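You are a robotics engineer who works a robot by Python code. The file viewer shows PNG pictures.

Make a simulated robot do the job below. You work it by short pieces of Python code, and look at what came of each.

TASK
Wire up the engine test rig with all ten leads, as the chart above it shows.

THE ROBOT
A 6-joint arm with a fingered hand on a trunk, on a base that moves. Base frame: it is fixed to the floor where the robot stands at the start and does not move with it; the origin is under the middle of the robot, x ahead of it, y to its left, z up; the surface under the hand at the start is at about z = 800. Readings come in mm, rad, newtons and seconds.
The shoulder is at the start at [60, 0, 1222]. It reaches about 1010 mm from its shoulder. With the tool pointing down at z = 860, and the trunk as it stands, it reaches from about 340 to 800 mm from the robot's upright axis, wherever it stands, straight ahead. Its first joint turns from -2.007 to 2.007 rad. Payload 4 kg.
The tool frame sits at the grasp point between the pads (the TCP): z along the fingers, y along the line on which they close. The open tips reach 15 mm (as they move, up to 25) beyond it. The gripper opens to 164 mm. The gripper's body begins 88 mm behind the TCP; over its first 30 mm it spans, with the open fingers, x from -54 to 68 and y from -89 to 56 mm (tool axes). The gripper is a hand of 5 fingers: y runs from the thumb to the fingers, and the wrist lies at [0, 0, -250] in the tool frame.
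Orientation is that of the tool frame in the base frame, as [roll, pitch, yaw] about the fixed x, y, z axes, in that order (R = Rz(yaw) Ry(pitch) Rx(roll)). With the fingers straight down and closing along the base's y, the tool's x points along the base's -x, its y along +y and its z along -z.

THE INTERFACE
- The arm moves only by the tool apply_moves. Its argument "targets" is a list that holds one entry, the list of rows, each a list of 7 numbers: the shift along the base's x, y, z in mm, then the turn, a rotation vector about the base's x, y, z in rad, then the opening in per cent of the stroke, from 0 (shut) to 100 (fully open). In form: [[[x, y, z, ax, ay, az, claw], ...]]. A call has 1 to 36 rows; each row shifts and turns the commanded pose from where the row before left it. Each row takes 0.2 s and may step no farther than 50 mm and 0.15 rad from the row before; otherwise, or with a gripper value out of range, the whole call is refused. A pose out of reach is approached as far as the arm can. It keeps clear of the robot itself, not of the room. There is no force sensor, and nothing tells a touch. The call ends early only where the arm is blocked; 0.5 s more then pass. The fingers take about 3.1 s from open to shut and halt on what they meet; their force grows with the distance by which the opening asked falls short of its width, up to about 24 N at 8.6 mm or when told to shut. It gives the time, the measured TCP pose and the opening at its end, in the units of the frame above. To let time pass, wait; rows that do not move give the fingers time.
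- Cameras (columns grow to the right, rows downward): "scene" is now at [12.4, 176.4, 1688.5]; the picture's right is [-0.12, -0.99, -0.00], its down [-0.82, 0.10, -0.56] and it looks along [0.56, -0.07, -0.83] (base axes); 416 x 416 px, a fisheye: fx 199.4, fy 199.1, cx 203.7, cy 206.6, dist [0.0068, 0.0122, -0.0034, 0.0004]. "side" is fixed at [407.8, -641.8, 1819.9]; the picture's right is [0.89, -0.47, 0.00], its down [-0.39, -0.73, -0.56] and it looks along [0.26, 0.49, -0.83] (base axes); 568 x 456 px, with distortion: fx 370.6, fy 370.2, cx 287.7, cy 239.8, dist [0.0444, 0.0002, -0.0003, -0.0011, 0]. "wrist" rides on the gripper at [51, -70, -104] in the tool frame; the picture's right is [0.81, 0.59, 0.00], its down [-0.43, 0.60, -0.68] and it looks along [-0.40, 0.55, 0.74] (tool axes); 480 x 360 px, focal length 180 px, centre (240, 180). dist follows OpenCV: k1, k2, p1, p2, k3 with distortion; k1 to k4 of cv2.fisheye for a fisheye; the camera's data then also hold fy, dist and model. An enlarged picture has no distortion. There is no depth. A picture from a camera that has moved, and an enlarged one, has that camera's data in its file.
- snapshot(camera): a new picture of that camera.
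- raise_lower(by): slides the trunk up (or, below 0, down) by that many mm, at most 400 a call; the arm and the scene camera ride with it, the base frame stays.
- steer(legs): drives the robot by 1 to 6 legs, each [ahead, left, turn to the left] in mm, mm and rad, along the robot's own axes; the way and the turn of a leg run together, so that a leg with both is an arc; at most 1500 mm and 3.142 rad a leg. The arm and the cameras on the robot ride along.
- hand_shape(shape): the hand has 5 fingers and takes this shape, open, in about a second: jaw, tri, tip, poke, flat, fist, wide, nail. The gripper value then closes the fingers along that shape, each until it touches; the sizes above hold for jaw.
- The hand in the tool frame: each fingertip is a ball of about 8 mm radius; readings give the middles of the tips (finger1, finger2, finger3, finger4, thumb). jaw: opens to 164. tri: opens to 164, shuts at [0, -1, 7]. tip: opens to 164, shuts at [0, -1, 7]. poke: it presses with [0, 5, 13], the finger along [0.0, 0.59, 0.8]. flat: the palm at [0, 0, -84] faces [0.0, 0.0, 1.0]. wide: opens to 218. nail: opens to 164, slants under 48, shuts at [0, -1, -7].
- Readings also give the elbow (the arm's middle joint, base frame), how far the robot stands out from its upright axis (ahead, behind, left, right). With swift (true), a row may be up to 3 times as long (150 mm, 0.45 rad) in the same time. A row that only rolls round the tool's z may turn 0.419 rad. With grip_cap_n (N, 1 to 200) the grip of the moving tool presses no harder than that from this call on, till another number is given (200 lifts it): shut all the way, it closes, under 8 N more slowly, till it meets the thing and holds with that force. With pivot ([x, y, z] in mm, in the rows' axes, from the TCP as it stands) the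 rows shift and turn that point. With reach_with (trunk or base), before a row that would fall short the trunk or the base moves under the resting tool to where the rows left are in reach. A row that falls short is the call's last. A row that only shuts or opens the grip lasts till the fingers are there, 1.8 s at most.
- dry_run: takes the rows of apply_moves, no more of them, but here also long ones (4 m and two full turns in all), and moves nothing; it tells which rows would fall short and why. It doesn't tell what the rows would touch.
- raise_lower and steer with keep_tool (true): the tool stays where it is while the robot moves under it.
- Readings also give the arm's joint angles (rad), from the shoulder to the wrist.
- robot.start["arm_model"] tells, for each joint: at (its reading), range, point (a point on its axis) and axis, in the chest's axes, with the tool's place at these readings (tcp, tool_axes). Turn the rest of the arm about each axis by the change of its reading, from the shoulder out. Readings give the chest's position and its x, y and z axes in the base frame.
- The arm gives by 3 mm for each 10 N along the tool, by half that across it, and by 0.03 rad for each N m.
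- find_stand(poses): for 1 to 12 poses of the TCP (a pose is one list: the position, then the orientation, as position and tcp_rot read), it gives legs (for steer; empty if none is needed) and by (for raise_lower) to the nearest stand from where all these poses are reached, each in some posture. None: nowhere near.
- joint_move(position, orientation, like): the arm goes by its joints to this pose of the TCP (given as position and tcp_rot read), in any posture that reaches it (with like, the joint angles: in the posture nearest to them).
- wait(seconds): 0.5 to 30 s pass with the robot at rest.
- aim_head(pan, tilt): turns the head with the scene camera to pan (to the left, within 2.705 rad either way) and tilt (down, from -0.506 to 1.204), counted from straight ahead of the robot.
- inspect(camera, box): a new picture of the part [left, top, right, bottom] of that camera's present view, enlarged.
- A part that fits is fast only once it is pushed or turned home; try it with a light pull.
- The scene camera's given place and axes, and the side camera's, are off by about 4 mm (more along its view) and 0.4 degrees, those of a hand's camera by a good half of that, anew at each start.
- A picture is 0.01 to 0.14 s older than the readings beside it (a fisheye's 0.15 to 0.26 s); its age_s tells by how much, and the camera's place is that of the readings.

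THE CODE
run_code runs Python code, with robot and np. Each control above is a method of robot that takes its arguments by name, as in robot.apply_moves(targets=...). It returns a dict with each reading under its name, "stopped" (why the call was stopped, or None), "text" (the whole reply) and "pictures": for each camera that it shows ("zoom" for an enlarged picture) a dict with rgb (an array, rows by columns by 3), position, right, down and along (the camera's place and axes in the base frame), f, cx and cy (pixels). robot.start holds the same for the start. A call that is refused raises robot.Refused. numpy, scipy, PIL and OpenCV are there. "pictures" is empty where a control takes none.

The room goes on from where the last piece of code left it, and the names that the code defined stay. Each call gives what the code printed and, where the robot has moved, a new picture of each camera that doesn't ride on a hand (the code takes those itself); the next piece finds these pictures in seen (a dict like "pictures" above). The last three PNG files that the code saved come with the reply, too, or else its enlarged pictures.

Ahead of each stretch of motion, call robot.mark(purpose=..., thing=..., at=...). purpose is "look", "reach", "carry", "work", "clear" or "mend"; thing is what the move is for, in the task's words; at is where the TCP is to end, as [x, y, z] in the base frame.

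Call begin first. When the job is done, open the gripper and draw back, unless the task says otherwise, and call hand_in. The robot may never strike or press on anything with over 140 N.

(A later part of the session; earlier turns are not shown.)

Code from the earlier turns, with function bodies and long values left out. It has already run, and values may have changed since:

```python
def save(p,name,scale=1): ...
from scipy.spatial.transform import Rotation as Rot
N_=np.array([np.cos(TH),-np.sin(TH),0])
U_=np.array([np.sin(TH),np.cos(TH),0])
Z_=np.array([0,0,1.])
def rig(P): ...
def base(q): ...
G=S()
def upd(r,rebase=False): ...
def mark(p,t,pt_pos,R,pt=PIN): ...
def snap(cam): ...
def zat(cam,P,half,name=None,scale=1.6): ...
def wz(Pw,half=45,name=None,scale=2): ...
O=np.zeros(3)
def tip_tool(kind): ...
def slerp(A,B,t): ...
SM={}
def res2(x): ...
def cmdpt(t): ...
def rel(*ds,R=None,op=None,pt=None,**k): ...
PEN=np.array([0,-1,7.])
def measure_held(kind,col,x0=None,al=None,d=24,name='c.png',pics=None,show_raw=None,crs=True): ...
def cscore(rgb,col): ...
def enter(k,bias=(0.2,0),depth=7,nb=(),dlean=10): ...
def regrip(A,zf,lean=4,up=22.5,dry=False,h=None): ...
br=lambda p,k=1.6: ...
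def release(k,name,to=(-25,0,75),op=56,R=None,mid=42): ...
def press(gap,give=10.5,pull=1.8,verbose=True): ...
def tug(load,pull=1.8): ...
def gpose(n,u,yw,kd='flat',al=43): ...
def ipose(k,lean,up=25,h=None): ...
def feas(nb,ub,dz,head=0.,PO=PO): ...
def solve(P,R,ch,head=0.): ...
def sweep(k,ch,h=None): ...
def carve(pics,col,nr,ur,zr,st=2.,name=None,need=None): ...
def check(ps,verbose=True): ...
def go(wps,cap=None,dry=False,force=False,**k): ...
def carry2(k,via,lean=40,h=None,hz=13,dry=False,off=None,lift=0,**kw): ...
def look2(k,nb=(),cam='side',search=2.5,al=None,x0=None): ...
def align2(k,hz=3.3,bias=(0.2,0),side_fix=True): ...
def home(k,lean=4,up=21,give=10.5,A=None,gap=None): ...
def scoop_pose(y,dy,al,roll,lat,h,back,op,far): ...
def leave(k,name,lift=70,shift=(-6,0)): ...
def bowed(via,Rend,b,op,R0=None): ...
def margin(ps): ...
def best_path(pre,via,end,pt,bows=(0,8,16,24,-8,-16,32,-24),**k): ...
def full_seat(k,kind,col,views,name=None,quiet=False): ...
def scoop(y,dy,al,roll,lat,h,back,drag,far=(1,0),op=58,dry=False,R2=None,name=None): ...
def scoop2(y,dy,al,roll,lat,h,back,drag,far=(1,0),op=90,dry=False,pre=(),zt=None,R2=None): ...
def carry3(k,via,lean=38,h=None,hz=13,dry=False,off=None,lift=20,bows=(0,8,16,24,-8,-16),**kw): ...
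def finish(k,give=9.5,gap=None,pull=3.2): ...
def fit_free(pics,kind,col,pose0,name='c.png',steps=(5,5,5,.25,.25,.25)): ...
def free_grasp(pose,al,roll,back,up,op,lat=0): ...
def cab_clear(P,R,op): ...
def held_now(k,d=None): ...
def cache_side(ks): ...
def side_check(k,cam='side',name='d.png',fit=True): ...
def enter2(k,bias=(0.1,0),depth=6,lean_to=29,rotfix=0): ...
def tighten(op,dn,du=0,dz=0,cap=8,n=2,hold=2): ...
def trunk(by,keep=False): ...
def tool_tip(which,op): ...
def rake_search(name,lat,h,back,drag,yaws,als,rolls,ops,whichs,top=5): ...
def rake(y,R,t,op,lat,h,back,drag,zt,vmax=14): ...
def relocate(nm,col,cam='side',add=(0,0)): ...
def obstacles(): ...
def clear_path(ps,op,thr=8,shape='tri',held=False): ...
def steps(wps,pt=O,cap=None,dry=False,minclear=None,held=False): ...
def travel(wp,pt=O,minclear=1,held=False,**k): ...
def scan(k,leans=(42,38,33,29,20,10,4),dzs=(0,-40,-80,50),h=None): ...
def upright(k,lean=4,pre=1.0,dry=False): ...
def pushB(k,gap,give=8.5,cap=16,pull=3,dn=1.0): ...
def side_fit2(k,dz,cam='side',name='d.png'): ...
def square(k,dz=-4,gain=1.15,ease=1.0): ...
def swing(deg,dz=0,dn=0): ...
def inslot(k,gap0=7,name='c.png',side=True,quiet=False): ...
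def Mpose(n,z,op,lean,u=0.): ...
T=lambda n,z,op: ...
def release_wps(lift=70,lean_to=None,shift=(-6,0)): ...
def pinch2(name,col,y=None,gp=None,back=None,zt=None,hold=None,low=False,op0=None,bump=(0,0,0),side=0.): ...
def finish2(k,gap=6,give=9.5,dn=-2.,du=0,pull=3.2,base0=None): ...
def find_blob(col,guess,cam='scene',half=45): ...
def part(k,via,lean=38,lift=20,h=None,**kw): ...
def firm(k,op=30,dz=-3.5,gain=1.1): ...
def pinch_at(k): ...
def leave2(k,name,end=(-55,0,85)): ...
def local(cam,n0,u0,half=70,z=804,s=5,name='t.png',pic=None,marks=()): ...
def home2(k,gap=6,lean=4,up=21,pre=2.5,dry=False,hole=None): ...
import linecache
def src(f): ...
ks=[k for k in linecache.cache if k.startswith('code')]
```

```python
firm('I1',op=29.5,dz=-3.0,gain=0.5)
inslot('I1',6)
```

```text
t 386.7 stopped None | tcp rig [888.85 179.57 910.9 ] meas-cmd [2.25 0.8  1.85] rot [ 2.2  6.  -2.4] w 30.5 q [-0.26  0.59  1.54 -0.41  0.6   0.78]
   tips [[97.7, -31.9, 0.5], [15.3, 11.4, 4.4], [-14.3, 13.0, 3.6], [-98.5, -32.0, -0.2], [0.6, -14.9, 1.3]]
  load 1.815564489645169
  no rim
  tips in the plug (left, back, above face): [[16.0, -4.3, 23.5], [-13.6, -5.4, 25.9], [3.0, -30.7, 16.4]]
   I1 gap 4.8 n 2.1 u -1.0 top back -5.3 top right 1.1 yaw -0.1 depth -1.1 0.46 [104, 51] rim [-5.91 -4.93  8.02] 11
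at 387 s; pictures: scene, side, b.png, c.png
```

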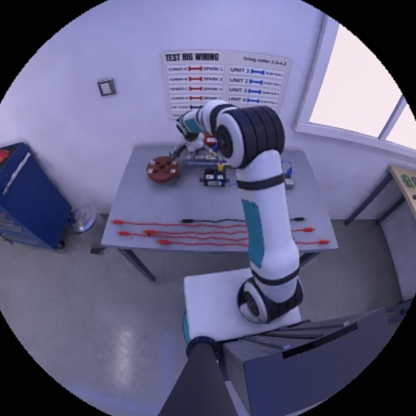

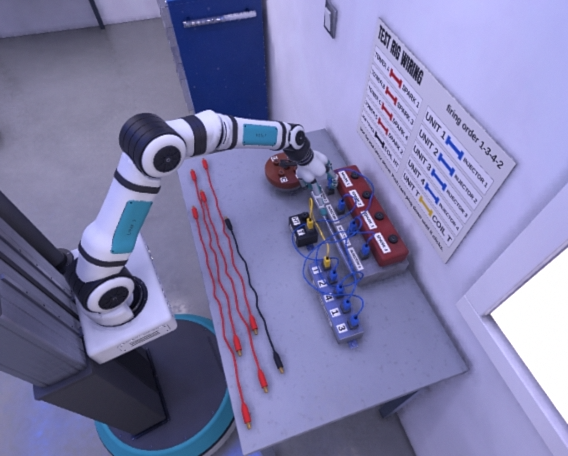

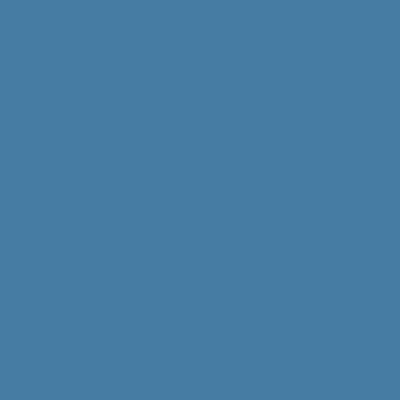

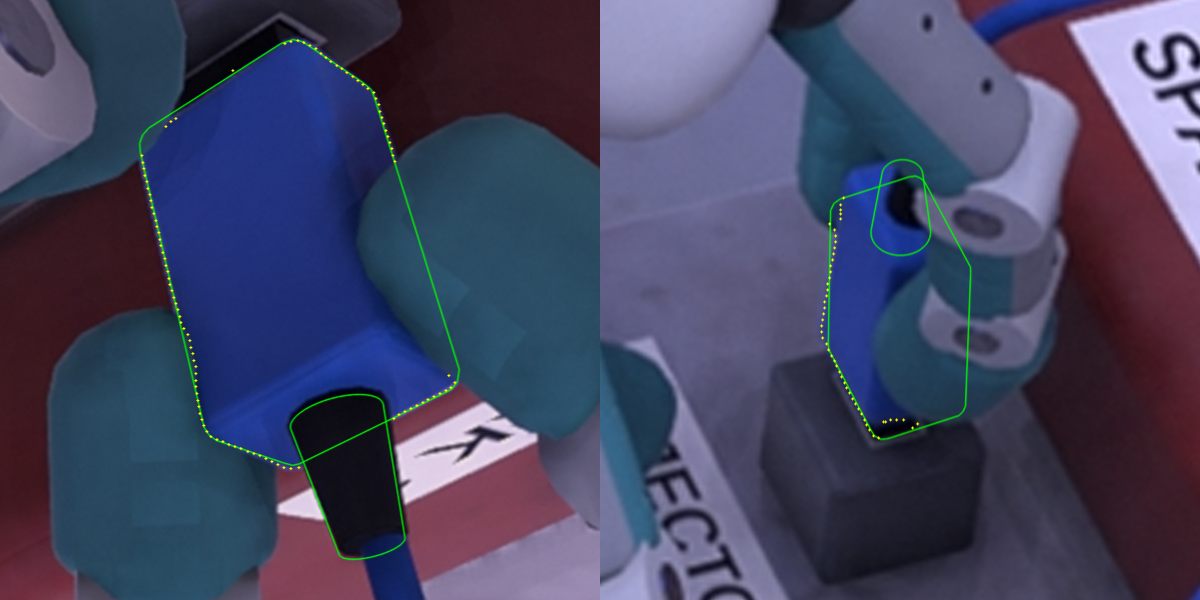

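```python
A=wz(base(G.hole+[0,0,16]),42); save(br(A),'a.png',1.8)
B=zat('side',base(SM['I1']+[0,0,20]),30); save(br(B,1.4),'d.png',1.5)
print([rig(G.P+G.R@x)-G.hole for x in G.tips[[1,2,4]]], G.hole-SM['I1'])
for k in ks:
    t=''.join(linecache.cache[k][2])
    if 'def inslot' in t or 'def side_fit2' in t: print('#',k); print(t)
```

```text
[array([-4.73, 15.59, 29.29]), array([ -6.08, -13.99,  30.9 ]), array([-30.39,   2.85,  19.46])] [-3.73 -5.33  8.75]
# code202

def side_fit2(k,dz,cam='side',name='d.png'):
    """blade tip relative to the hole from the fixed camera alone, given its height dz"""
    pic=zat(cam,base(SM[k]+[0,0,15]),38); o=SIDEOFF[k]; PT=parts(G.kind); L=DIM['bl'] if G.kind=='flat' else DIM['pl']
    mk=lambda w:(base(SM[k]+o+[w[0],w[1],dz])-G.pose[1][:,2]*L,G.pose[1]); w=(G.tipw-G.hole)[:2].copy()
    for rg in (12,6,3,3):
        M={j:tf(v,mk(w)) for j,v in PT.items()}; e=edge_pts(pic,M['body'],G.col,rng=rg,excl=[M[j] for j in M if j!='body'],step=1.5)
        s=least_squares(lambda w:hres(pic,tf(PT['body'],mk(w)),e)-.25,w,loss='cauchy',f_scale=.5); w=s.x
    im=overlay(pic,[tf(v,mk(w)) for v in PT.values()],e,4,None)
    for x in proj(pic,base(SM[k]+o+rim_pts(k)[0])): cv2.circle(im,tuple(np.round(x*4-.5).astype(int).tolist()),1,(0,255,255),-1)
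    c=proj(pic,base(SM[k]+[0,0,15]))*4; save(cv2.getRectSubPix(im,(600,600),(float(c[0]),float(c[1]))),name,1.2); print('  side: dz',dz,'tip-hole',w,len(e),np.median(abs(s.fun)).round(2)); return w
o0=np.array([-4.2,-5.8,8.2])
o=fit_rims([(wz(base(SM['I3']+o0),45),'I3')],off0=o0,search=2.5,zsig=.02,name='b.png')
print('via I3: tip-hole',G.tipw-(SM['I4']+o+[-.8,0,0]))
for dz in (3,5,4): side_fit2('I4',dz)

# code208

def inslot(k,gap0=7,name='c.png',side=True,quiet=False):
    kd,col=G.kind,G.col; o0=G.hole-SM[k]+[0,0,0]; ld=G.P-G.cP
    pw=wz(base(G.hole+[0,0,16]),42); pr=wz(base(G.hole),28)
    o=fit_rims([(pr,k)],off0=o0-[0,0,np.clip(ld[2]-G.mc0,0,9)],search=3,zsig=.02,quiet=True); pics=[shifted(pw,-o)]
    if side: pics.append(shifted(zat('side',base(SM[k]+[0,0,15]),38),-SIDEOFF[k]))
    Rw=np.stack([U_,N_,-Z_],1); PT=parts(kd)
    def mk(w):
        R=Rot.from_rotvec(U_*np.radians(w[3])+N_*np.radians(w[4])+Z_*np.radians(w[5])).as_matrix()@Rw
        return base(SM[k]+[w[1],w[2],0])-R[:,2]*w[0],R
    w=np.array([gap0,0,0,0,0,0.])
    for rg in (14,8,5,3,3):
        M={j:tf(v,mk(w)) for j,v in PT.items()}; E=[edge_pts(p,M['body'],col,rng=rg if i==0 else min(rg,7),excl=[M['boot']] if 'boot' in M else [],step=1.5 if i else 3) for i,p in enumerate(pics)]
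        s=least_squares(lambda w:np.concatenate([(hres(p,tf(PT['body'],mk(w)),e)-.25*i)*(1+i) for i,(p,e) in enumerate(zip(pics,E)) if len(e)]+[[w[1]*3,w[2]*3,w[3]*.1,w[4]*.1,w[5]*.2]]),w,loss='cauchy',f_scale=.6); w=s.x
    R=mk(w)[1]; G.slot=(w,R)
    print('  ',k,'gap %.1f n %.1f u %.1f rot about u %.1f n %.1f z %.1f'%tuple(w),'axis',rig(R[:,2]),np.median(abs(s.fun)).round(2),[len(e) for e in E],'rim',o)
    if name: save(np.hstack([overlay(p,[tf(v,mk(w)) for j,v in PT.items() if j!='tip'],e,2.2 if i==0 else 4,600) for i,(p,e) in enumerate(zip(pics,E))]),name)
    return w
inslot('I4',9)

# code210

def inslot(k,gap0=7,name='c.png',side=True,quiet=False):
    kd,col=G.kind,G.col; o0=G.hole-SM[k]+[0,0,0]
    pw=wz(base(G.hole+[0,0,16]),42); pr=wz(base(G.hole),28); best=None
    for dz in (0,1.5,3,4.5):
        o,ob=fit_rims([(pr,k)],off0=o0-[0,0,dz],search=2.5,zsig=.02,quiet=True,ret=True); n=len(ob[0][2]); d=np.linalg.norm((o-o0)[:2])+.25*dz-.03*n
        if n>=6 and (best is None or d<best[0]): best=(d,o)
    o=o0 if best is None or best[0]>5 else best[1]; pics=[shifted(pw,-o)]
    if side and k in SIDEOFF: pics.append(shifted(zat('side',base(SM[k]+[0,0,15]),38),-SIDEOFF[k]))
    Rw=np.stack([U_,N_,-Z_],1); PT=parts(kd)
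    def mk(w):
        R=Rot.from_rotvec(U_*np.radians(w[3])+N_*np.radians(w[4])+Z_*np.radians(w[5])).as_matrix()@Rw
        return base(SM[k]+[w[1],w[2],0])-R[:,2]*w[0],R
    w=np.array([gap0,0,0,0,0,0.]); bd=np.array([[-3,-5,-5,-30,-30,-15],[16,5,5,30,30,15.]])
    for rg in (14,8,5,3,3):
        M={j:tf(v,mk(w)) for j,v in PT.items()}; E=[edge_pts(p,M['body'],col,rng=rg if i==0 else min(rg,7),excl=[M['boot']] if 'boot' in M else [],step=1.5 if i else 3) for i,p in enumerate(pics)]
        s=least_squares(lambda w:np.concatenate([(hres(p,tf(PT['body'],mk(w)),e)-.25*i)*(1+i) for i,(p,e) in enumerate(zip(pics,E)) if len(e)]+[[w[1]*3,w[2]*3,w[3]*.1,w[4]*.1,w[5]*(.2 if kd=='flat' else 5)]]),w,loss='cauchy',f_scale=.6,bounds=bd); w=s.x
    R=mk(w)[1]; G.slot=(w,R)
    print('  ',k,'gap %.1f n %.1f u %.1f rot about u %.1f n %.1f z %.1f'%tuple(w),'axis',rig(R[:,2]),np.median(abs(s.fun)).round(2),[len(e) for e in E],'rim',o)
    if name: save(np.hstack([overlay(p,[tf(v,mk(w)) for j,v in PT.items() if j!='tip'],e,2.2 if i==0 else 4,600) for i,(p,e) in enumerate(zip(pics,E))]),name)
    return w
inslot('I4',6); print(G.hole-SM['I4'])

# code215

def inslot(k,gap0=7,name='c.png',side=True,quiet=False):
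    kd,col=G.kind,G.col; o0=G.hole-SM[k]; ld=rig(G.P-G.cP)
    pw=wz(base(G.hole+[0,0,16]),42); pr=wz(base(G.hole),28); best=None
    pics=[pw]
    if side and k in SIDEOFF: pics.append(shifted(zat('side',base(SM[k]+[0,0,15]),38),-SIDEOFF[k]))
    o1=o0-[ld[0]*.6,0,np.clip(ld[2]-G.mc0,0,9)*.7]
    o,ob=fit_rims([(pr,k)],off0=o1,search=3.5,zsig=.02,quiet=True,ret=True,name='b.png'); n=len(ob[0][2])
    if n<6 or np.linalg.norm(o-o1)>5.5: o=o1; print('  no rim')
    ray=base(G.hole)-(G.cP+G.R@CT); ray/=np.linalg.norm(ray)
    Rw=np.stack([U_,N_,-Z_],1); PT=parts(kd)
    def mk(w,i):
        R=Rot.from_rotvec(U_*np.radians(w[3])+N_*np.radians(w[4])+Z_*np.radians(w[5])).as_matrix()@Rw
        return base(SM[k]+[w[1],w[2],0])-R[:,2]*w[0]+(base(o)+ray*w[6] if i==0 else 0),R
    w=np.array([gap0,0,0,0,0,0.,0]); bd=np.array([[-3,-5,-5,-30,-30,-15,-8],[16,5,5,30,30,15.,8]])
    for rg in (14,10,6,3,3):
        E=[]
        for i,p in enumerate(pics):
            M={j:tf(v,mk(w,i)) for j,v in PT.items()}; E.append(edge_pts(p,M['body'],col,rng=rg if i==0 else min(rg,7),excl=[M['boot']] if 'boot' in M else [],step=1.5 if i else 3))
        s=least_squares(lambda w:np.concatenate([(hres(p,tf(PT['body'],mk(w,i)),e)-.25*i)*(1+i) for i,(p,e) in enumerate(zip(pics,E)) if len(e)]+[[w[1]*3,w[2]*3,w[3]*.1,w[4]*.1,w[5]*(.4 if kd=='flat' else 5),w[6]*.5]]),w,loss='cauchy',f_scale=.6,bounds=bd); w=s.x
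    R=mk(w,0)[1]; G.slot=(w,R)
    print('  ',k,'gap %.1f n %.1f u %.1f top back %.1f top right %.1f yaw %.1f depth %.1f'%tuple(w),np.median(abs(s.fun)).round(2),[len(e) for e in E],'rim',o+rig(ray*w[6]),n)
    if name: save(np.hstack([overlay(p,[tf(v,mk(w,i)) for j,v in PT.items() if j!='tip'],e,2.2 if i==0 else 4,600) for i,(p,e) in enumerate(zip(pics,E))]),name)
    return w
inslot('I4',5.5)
at 387 s; pictures: a.png, d.png
```

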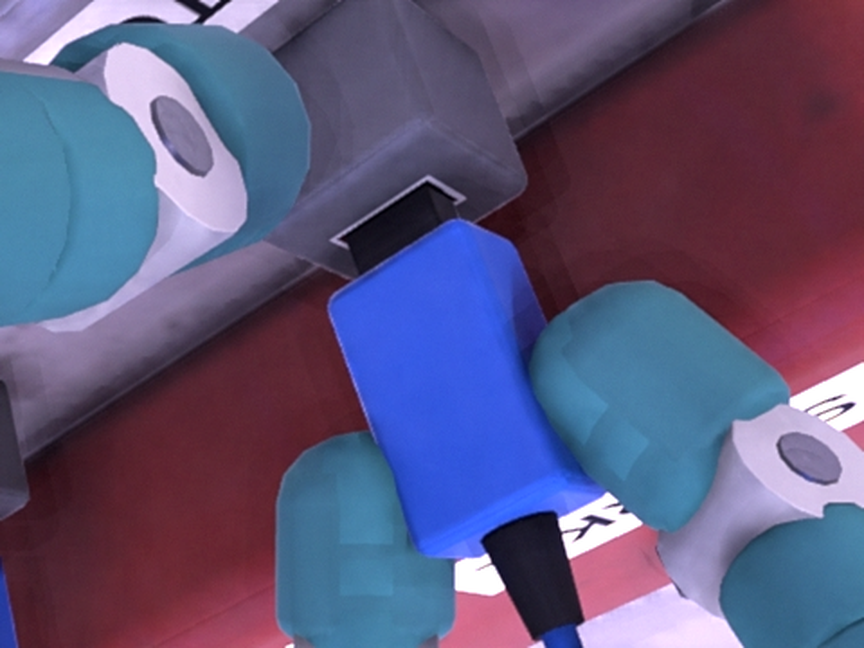

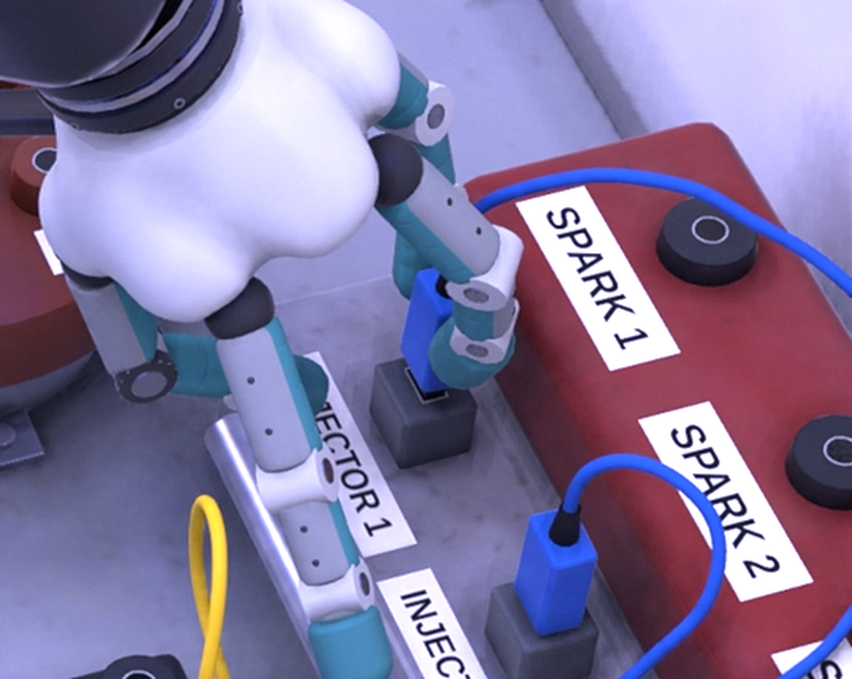

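```python
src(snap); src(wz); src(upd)
r=robot.snapshot(camera='wrist'); print([k for k in r if k!='pictures'])
inslot('I1',7); print(G.tips, G.P-G.cP)
```

```text
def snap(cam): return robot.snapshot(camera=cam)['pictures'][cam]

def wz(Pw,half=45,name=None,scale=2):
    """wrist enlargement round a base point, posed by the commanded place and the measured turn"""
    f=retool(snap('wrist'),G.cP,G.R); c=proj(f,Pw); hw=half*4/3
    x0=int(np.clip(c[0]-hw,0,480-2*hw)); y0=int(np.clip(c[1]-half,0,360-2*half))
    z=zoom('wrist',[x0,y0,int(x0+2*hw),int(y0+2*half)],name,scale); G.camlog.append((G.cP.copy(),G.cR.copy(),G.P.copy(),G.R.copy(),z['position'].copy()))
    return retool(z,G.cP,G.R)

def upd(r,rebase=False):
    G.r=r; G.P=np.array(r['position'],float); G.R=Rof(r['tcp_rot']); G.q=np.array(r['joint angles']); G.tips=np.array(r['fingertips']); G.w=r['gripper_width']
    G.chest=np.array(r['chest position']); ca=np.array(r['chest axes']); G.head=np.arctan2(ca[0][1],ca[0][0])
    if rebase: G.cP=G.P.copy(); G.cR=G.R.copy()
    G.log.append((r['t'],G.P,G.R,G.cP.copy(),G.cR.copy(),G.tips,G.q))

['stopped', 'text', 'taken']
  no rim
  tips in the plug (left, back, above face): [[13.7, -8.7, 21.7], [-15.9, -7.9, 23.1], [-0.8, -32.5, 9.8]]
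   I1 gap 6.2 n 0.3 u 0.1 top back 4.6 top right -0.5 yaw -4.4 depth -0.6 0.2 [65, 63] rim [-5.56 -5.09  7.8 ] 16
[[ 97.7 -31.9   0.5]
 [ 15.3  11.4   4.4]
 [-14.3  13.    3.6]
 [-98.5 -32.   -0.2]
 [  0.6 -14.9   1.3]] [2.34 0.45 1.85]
at 387 s; pictures: b.png, c.png
```

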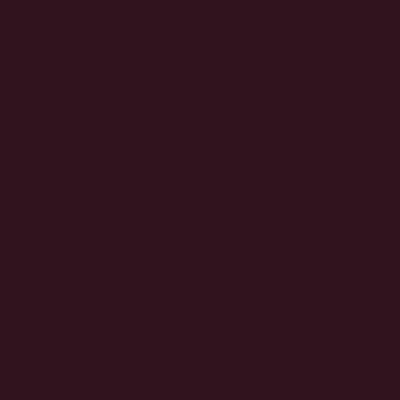

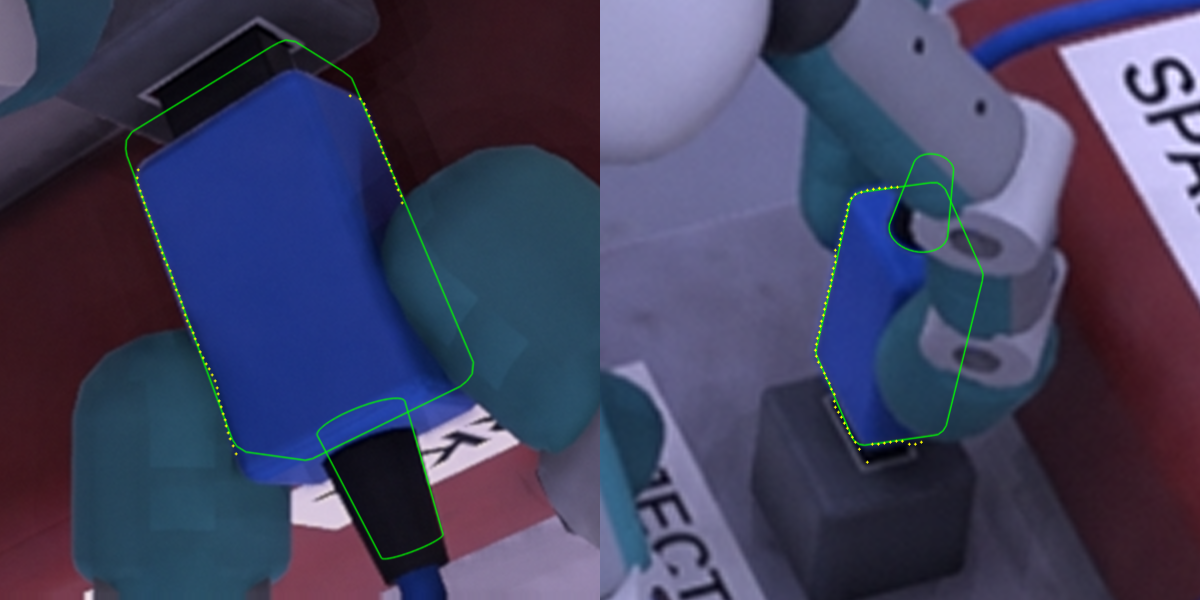

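```python
G.hole=SM['I1']+[-3.9,-5.3,8.1]
home2('I1',gap=6,lean=6,pre=0.5,up=21.5)
B=zat('side',base(SM['I1']+[0,0,20]),30); save(br(B,1.4),'d.png',1.2)
inslot('I1',6)
```

```text
near: {'f3-cover': (3.3, 6), 'f2-cover': (3.3, 6)}
t 390.5 stopped None | tcp rig [908.8  178.84 916.9 ] meas-cmd [ 1.84  0.54 -0.17] rot [1.  3.1 1.9] w 27.2 q [-0.17  0.87  0.98 -0.03  1.2   0.34]
   tips [[92.7, -30.2, 3.4], [15.3, 7.8, 2.9], [-14.7, 7.7, 1.3], [-93.8, -29.8, 2.5], [-0.2, -3.8, -3.7]]
  tips [array([10.12, 15.85, 32.32]), array([  9.92, -14.15,  33.87]), array([-2.06,  0.32, 37.7 ])]
  tips in the plug (left, back, above face): [[13.9, 13.6, 17.4], [-16.2, 13.2, 17.0], [-1.9, 2.4, 24.0]]
   I1 gap 14.0 n -0.0 u 0.1 top back -11.3 top right -3.7 yaw 0.5 depth -0.0 0.4 [58, 22] rim [-2.7  -6.07  8.11] 10
at 391 s; pictures: scene, side, d.png, b.png, c.png
```

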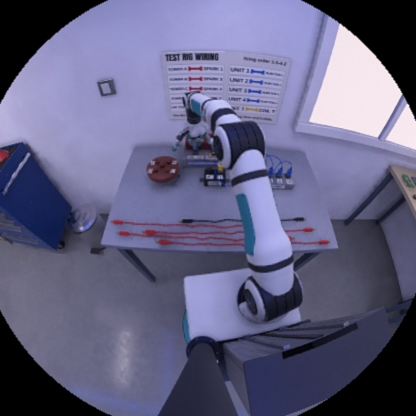

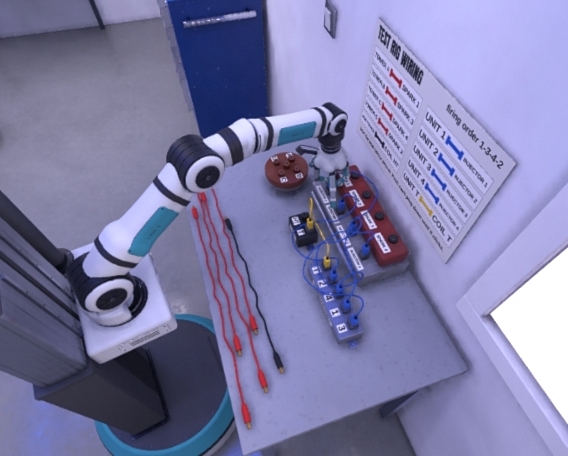

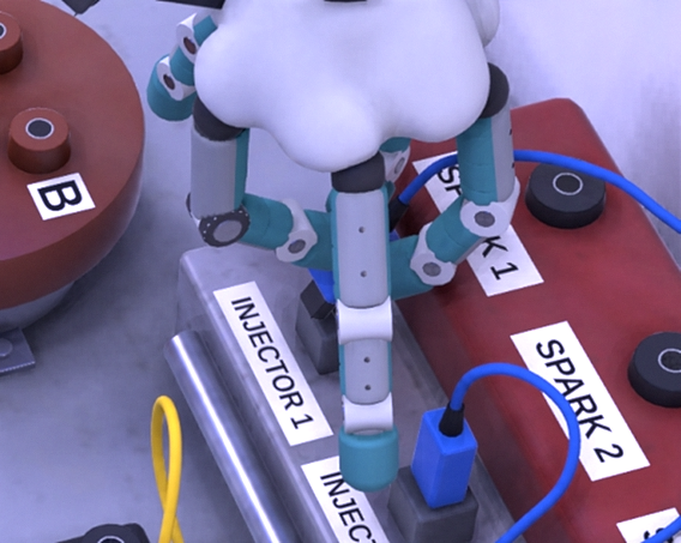

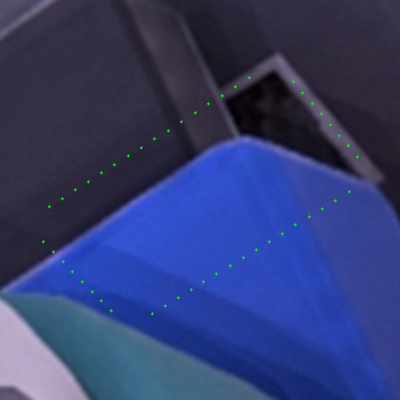

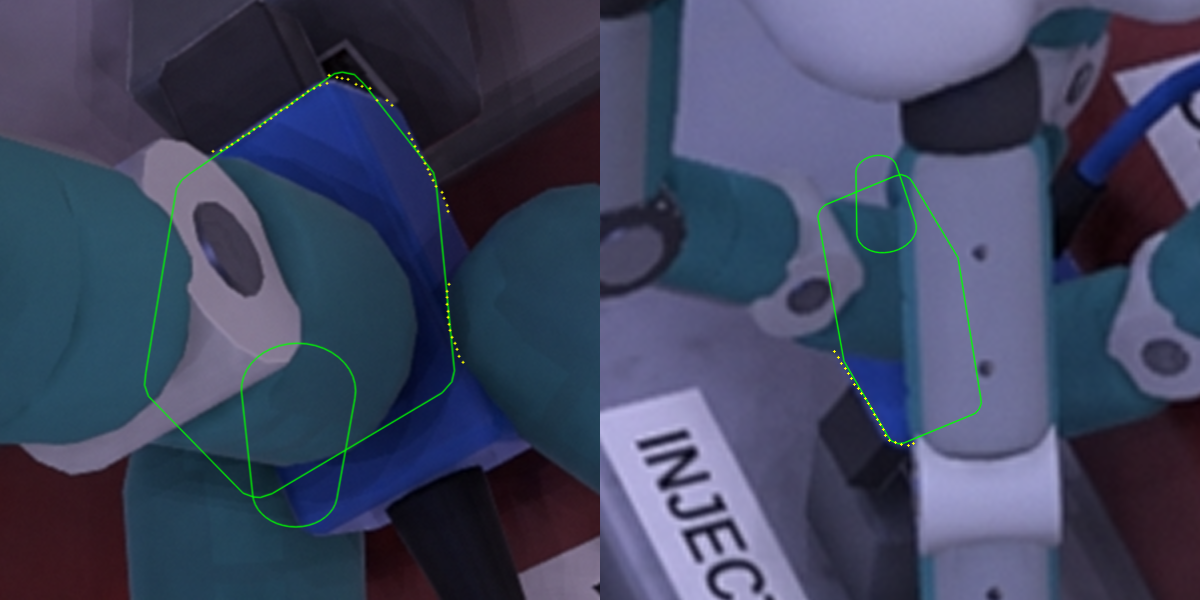

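```python
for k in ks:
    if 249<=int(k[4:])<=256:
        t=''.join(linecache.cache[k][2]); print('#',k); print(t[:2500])
save(br(wz(base(G.hole+[0,0,20]),60)),'a.png',1.5)
```

```text
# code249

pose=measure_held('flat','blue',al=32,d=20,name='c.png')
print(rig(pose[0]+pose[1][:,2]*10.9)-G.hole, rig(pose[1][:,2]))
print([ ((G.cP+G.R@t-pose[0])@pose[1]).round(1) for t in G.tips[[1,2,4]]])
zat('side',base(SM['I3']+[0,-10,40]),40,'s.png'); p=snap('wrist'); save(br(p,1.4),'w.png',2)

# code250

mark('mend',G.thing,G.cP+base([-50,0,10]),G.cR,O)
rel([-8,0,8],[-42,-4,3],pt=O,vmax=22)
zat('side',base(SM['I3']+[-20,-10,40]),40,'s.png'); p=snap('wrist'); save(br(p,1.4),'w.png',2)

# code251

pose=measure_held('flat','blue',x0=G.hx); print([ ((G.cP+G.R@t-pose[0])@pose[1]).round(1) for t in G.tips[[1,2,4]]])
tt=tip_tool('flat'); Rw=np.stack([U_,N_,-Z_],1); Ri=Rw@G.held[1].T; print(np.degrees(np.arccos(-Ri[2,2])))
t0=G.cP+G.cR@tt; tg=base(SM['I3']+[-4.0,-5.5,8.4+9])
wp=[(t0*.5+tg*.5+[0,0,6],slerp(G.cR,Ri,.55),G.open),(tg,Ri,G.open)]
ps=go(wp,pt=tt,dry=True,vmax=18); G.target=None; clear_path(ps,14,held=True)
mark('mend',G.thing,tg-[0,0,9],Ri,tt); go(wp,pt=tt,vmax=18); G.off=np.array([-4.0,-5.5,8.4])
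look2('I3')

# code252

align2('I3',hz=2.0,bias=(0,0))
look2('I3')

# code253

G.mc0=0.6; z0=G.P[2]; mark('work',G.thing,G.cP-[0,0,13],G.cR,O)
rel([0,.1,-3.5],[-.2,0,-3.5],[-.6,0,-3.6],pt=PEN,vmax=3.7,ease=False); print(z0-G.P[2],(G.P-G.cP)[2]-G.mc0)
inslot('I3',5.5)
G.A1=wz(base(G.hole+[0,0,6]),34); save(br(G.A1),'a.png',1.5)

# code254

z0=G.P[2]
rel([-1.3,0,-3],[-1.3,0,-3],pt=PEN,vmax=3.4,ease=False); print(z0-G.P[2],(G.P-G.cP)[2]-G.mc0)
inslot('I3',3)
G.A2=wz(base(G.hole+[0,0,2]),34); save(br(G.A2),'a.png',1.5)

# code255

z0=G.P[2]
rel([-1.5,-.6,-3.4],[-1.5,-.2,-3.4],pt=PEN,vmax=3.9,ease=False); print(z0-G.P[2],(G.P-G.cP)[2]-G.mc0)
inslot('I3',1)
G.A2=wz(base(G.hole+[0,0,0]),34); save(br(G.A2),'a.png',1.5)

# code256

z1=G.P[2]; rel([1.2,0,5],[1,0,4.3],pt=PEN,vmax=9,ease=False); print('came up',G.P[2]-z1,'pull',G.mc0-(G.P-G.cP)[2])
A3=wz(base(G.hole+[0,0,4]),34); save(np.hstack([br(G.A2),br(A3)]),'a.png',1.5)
at 391 s; pictures: a.png
```

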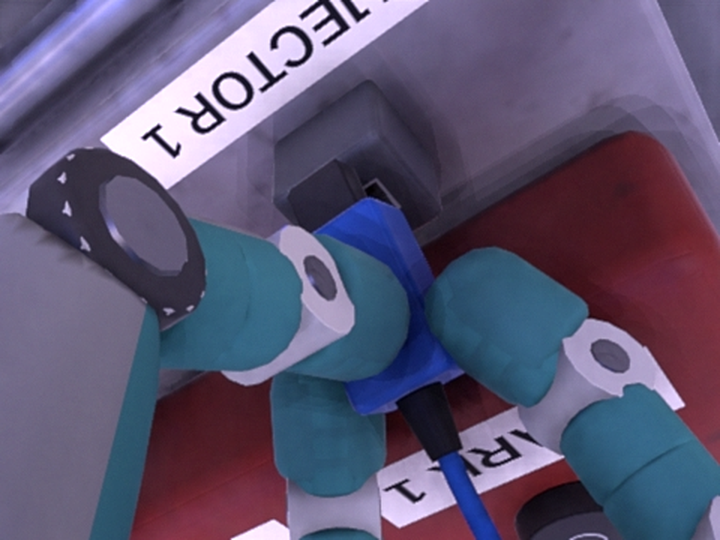

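```python
pose=measure_held('flat','blue',al=34,d=18,name='c.png')
print(rig(pose[0]+pose[1][:,2]*10.9)-G.hole, rig(pose[1][:,2]))
print([ ((G.cP+G.R@t-pose[0])@pose[1]).round(1) for t in G.tips[[1,2,4]]])
tt=tip_tool('flat'); Rw=np.stack([U_,N_,-Z_],1); Ri=Rw@G.held[1].T; print(np.degrees(np.arccos(-Ri[2,2])), Rot.from_matrix(Ri@G.cR.T).as_rotvec())
```

```text
held: face [-0.03 -8.46 20.48] alpha,lean,roll [37.76 -3.32 -0.01] | pinch behind face 24.4 off axis [-1.08  1.57  0.  ] (np.float64(0.41), 150)
[-11.84  -0.66   4.1 ] [-0.53 -0.06 -0.85]
[array([ 13.9,   2.1, -24.7]), array([-16.1,   1. , -24.2]), array([ -1.4, -11.1, -21.9])]
37.882257248939624 [-0.03 -0.56 -0.02]
at 391 s; pictures: c.png
```

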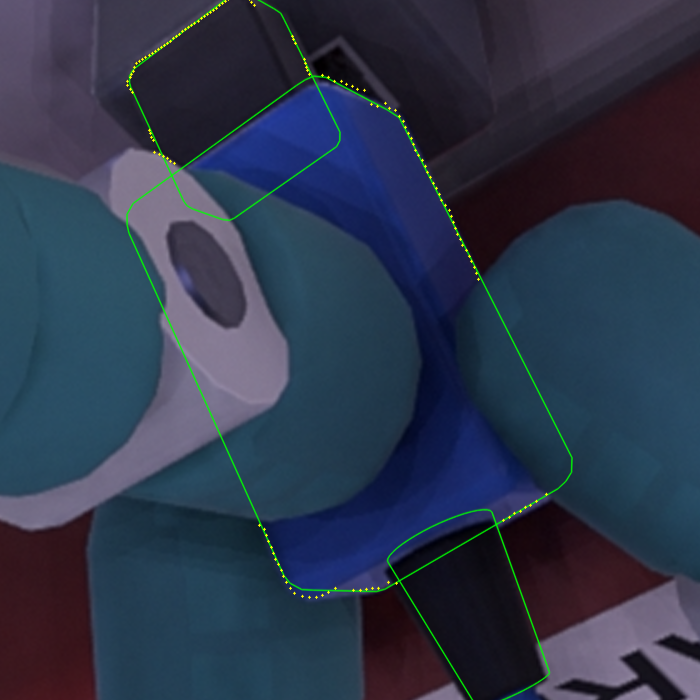

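```python
t0=G.cP+G.cR@tt; tg=base(SM['I1']+[-4.0,-5.5,8.4+5])
wp=[(t0*.6+tg*.4+[0,0,4],slerp(G.cR,Ri,.5),G.open),(tg,Ri,G.open)]
ps=go(wp,pt=tt,dry=True,vmax=18); G.target=None; m=clear_path(ps,14,held=True); print(m)
if not G.problem and m>0:
    mark('mend',G.thing,tg-[0,0,5],Ri,tt); go(wp,pt=tt,vmax=18); G.off=np.array([-4.0,-5.5,8.4])
    look2('I1')
```

```text
rows 7 q end [-0.23  0.54  1.66 -0.57  0.35  0.88] min|J6| 0.35 max step 0.16
  near: {'plug-I1': (5.3, 0)}
5.3
t 392.3 stopped None | tcp rig [900.82 176.78 921.1 ] meas-cmd [ 0.07 -0.12  1.06] rot [1.1 7.4 7.6] w 28.7 q [-0.23  0.54  1.66 -0.53  0.36  0.84]
   tips [[89.2, -29.6, 5.1], [15.3, 7.8, 2.9], [-14.7, 7.7, 1.3], [-88.7, -29.7, 4.8], [-0.2, -3.9, -5.1]]
  held: face [-0.19 -8.6  20.11] alpha,lean,roll [40.77 -2.26 -3.1 ] | pinch behind face 24.3 off axis [-0.5  0.6 -0. ] (np.float64(0.37), 151)
  rims: shift [-1.7  -6.24  7.71] res 0.18 [('I1', 36)]
  own rim [0. 0. 0.] tip - hole [-3.46  0.84  5.87] tilt n,u deg [-3.44  1.09] width axis [-0.06  1.    0.02]
  fixed rim [0.94 0.7  0.  ] hole correction [-1.58  0.59  1.  ] n 35
  => tip - hole [-1.87  0.26  4.86]
at 392 s; pictures: scene, side, b.png, d.png, a.png
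```

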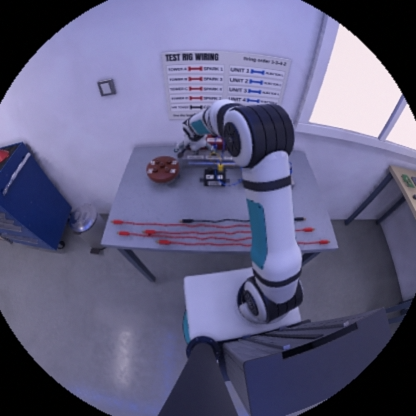

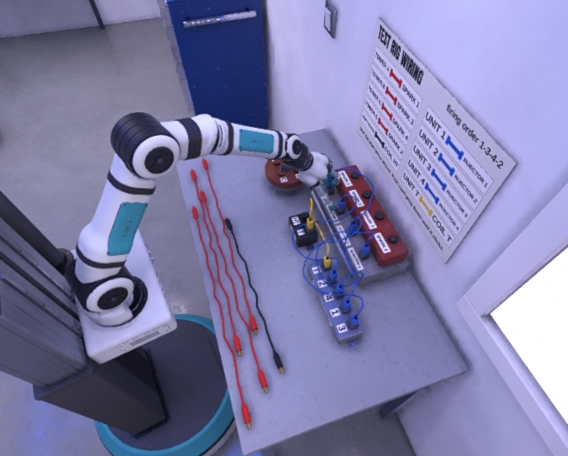

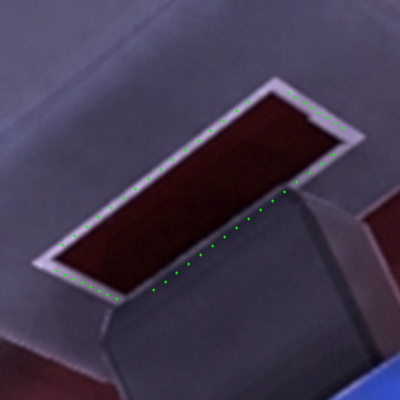

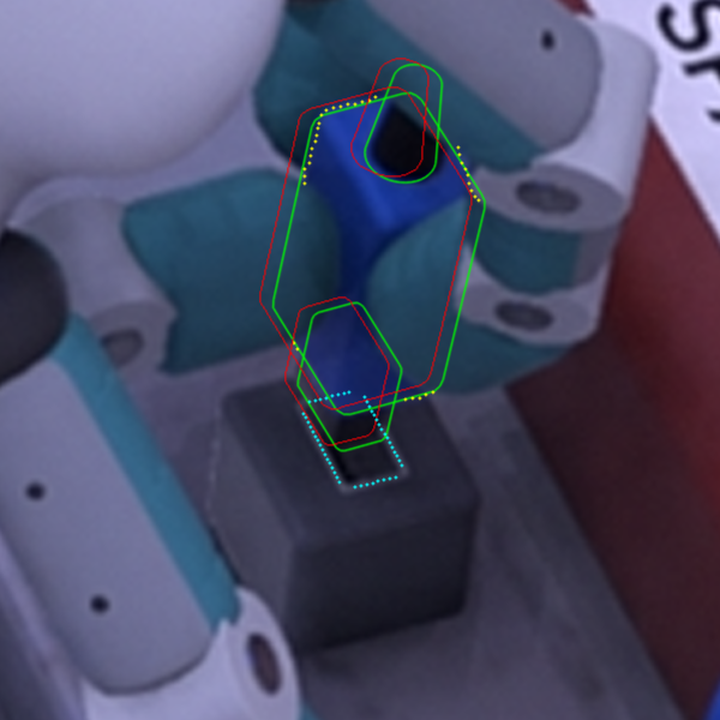

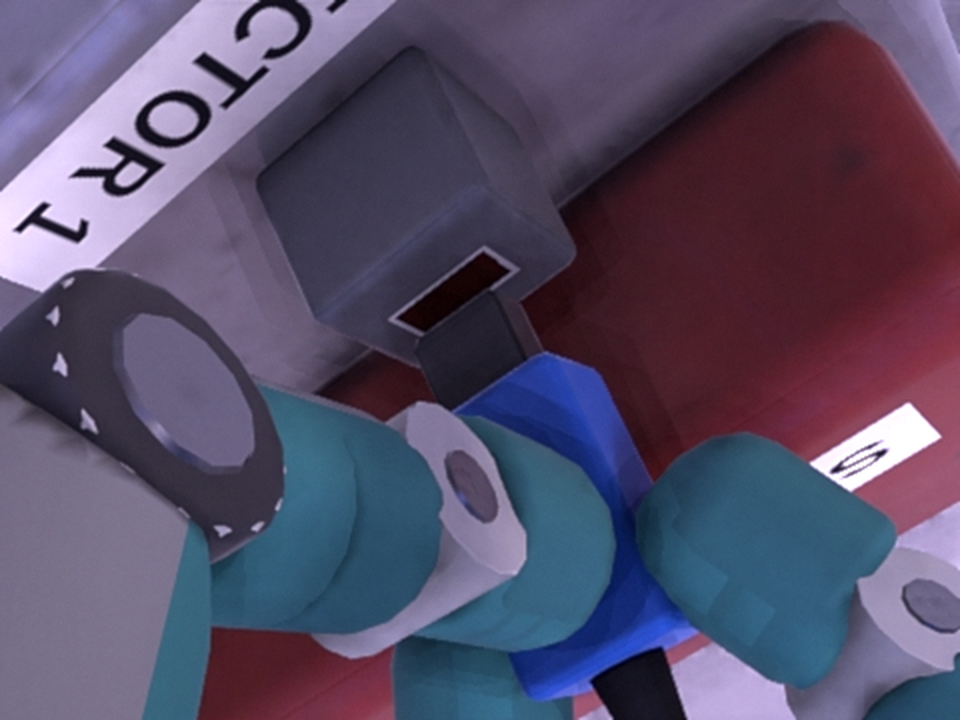

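```python
def align3(k,hz=2.0,bias=(0,0),gain=1.,back=0):
    kd=G.kind; tt=tip_tool(kd); Rw=G.R@G.held[1]; want=Rot.from_rotvec(U_*np.radians(back)).as_matrix()@np.stack([U_,N_,-Z_],1)
    w=Rot.from_matrix(want@Rw.T).as_rotvec() if kd=='flat' else np.cross(Rw[:,2],want[:,2])
    R=Rot.from_rotvec(w*gain).as_matrix()@G.cR; d=G.hole+[bias[0],bias[1],hz]-G.tipw; p=G.cP+G.cR@cmdpt(tt)
    go([(p+base([d[0],d[1],d[2]*.6]),R,G.open),(p+base(d),R,G.open)] if abs(d[2])>3.5 else [(p+base(d),R,G.open)],pt=cmdpt(tt),vmax=4.5,ease=False)
align3('I1',hz=2.2,gain=.85)
look2('I1')
```

```text
t 392.9 stopped None | tcp rig [902.29 177.72 917.5 ] meas-cmd [1.33 0.21 0.39] rot [-0.9  8.5  0.3] w 28.5 q [-0.26  0.54  1.68 -0.81  0.37  1.16]
   tips [[89.2, -29.6, 5.1], [15.3, 7.8, 2.9], [-14.7, 7.7, 1.3], [-88.7, -29.7, 4.8], [-0.2, -3.9, -5.1]]
  held: face [-0.16 -8.72 20.09] alpha,lean,roll [41.31 -1.98 -4.03] | pinch behind face 24.4 off axis [-0.42  0.47  0.  ] (np.float64(0.33), 136)
  rims: shift [-2.02 -6.04  6.83] res 0.22 [('I1', 36)]
  own rim [0. 0. 0.] tip - hole [-1.49  0.37  4.02] tilt n,u deg [-1.09  0.36] width axis [-0.02  1.    0.01]
  fixed rim [0.94 0.7  0.  ] hole correction [-2.18  0.97  1.24] n 23
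  => tip - hole [ 0.68 -0.6   2.77]
at 393 s; pictures: scene, side, b.png, d.png, a.png
```

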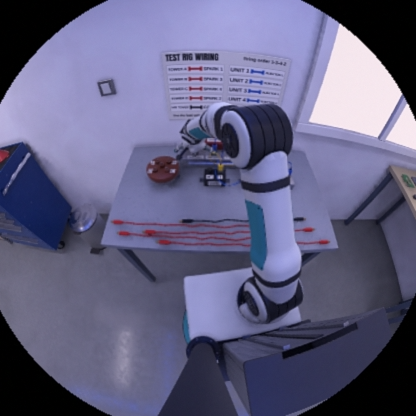

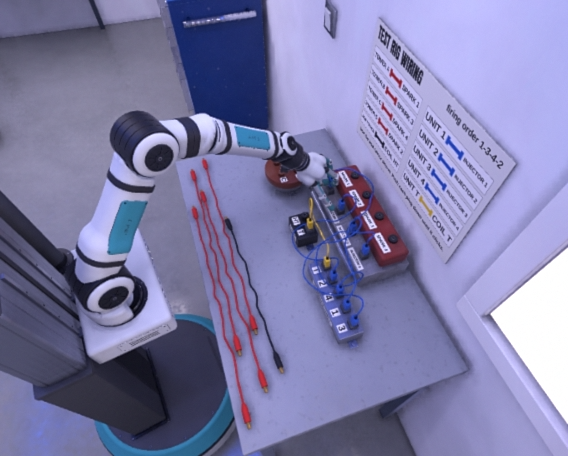

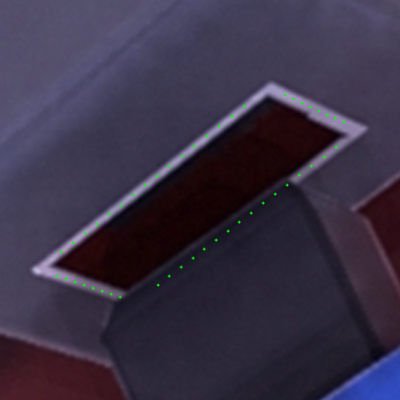

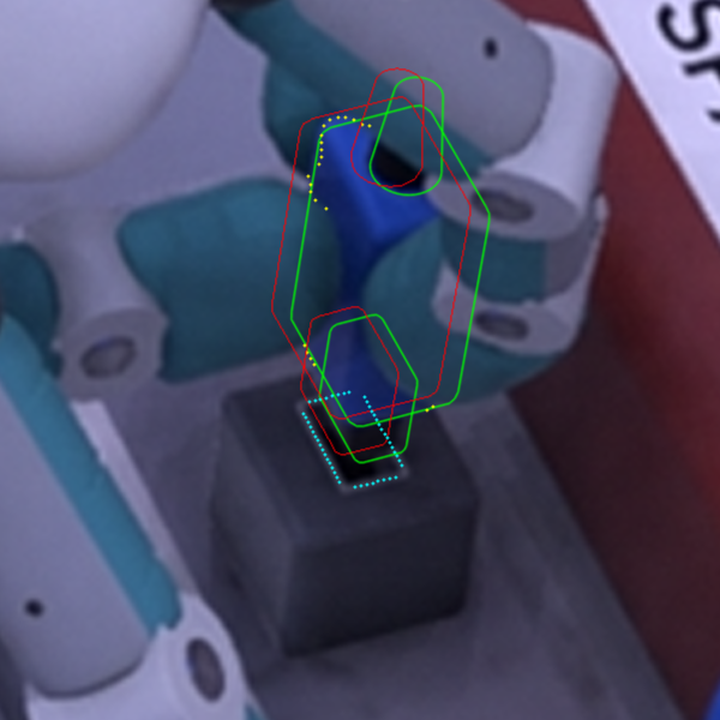

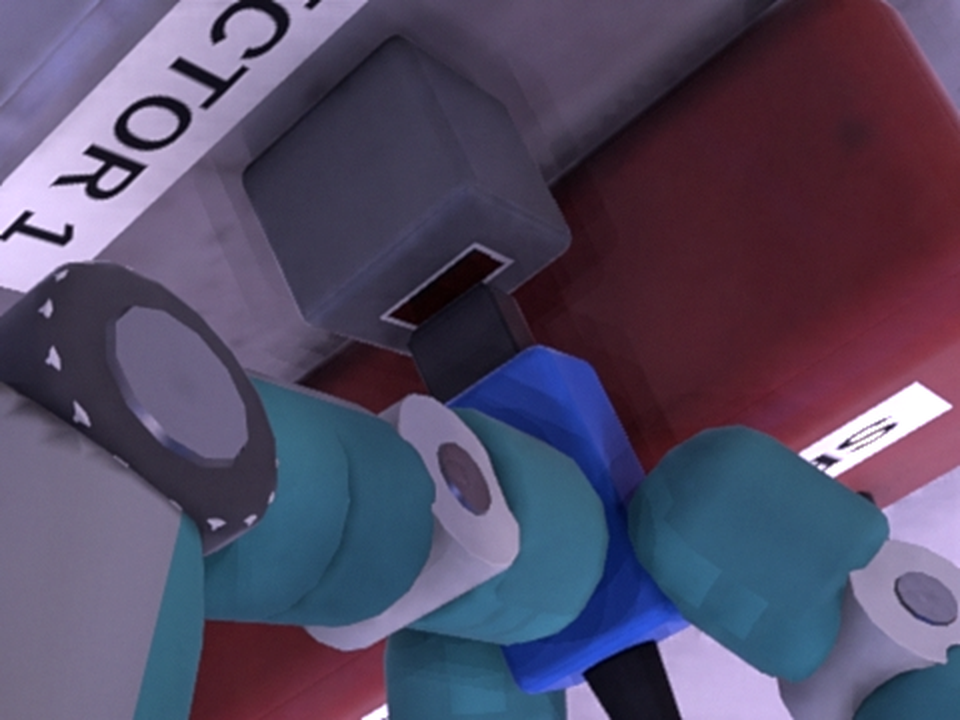

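```python
G.mc0=0.5; z0=G.P[2]; mark('work',G.thing,G.cP-[0,0,14],G.cR,O)
rel([-.2,.3,-3.7],[-.3,0,-3.7],[-.7,0,-3.7],pt=PEN,vmax=3.8,ease=False); print(z0-G.P[2],(G.P-G.cP)[2]-G.mc0)
inslot('I1',5.5)
G.A1=wz(base(G.hole+[0,0,6]),34); save(br(G.A1),'a.png',1.5)
```

```text
t 393.8 stopped None | tcp rig [901.48 179.01 909.2 ] meas-cmd [1.72 1.2  3.19] rot [-3.1  4.6  1.1] w 28.2 q [-0.26  0.56  1.68 -0.85  0.36  1.21]
   tips [[89.2, -29.6, 5.1], [15.3, 7.8, 2.9], [-15.6, 9.2, 1.9], [-88.7, -29.7, 4.8], [0.4, -3.0, -4.8]]
8.299999999999955 2.6897697499872493
  tips in the plug (left, back, above face): [[14.7, 0.9, 24.0], [-16.2, -0.3, 24.6], [0.5, -13.0, 21.8]]
   I1 gap 5.6 n 0.6 u 0.3 top back 2.4 top right 0.4 yaw -0.0 depth 2.1 0.23 [76, 43] rim [-4.98 -5.87  5.38] 27
at 394 s; pictures: scene, side, b.png, c.png, a.png
```

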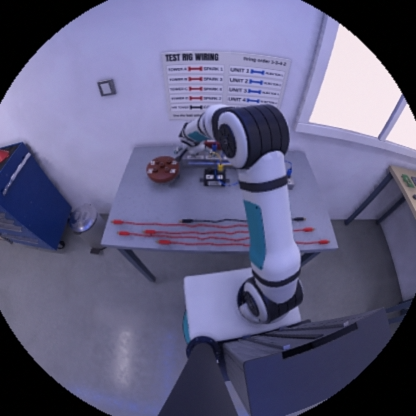

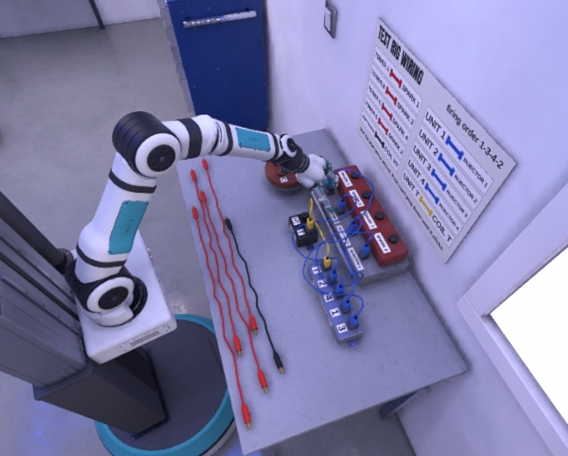

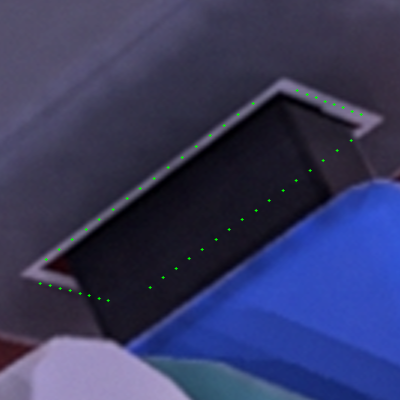

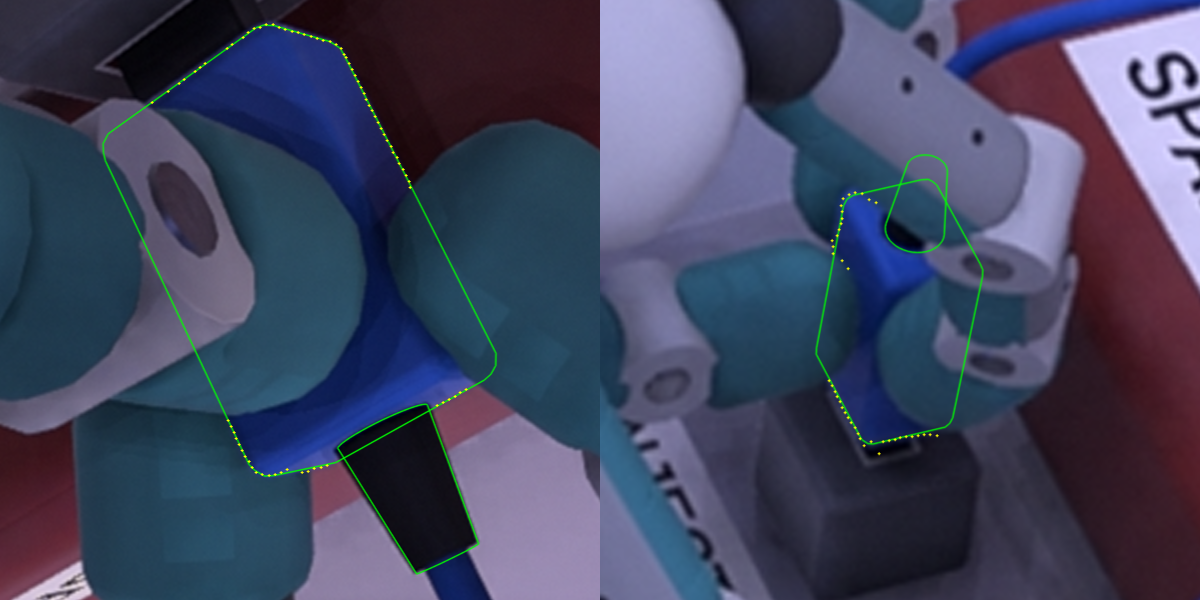

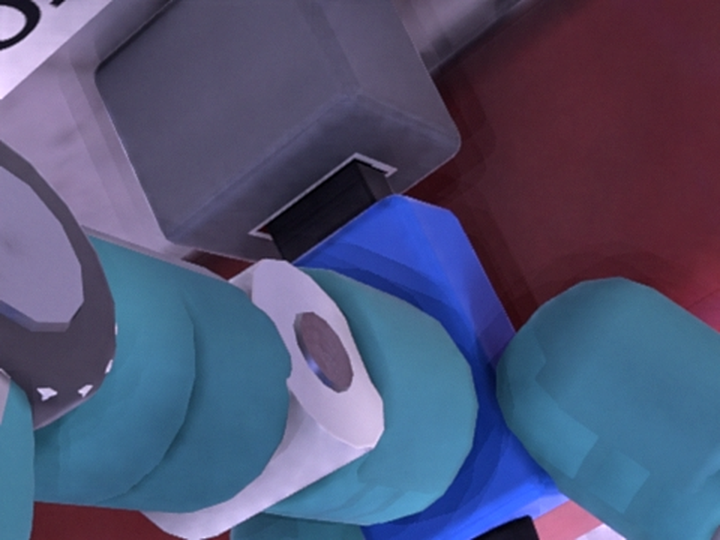

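```python
z0=G.P[2]
rel([-1.9,0,-3],[-1.4,0,-3.2],[-1.4,-.2,-3.3],pt=PEN,vmax=3.7,ease=False); print(z0-G.P[2],(G.P-G.cP)[2]-G.mc0)
inslot('I1',2)
G.A2=wz(base(G.hole+[0,0,1]),34); save(br(G.A2),'a.png',1.5)
```

```text
t 394.9 stopped None | tcp rig [897.15 179.55 900.9 ] meas-cmd [2.08 1.94 4.39] rot [-0.4 -0.5  1.9] w 27.8 q [-0.26  0.56  1.7  -0.92  0.34  1.28]
   tips [[89.2, -29.6, 5.1], [15.3, 7.8, 2.9], [-15.6, 9.2, 1.9], [-88.7, -29.7, 4.8], [0.1, -3.4, -4.2]]
8.300000000000068 3.889769749987181
  no rim
  tips in the plug (left, back, above face): [[14.9, 0.9, 18.6], [-16.0, -0.9, 19.1], [0.8, -13.4, 16.9]]
   I1 gap 1.7 n -0.9 u -1.0 top back -3.6 top right 0.1 yaw 1.4 depth 0.1 0.29 [29, 35] rim [-5.37 -5.1   5.33] 2
at 395 s; pictures: scene, side, b.png, c.png, a.png
```

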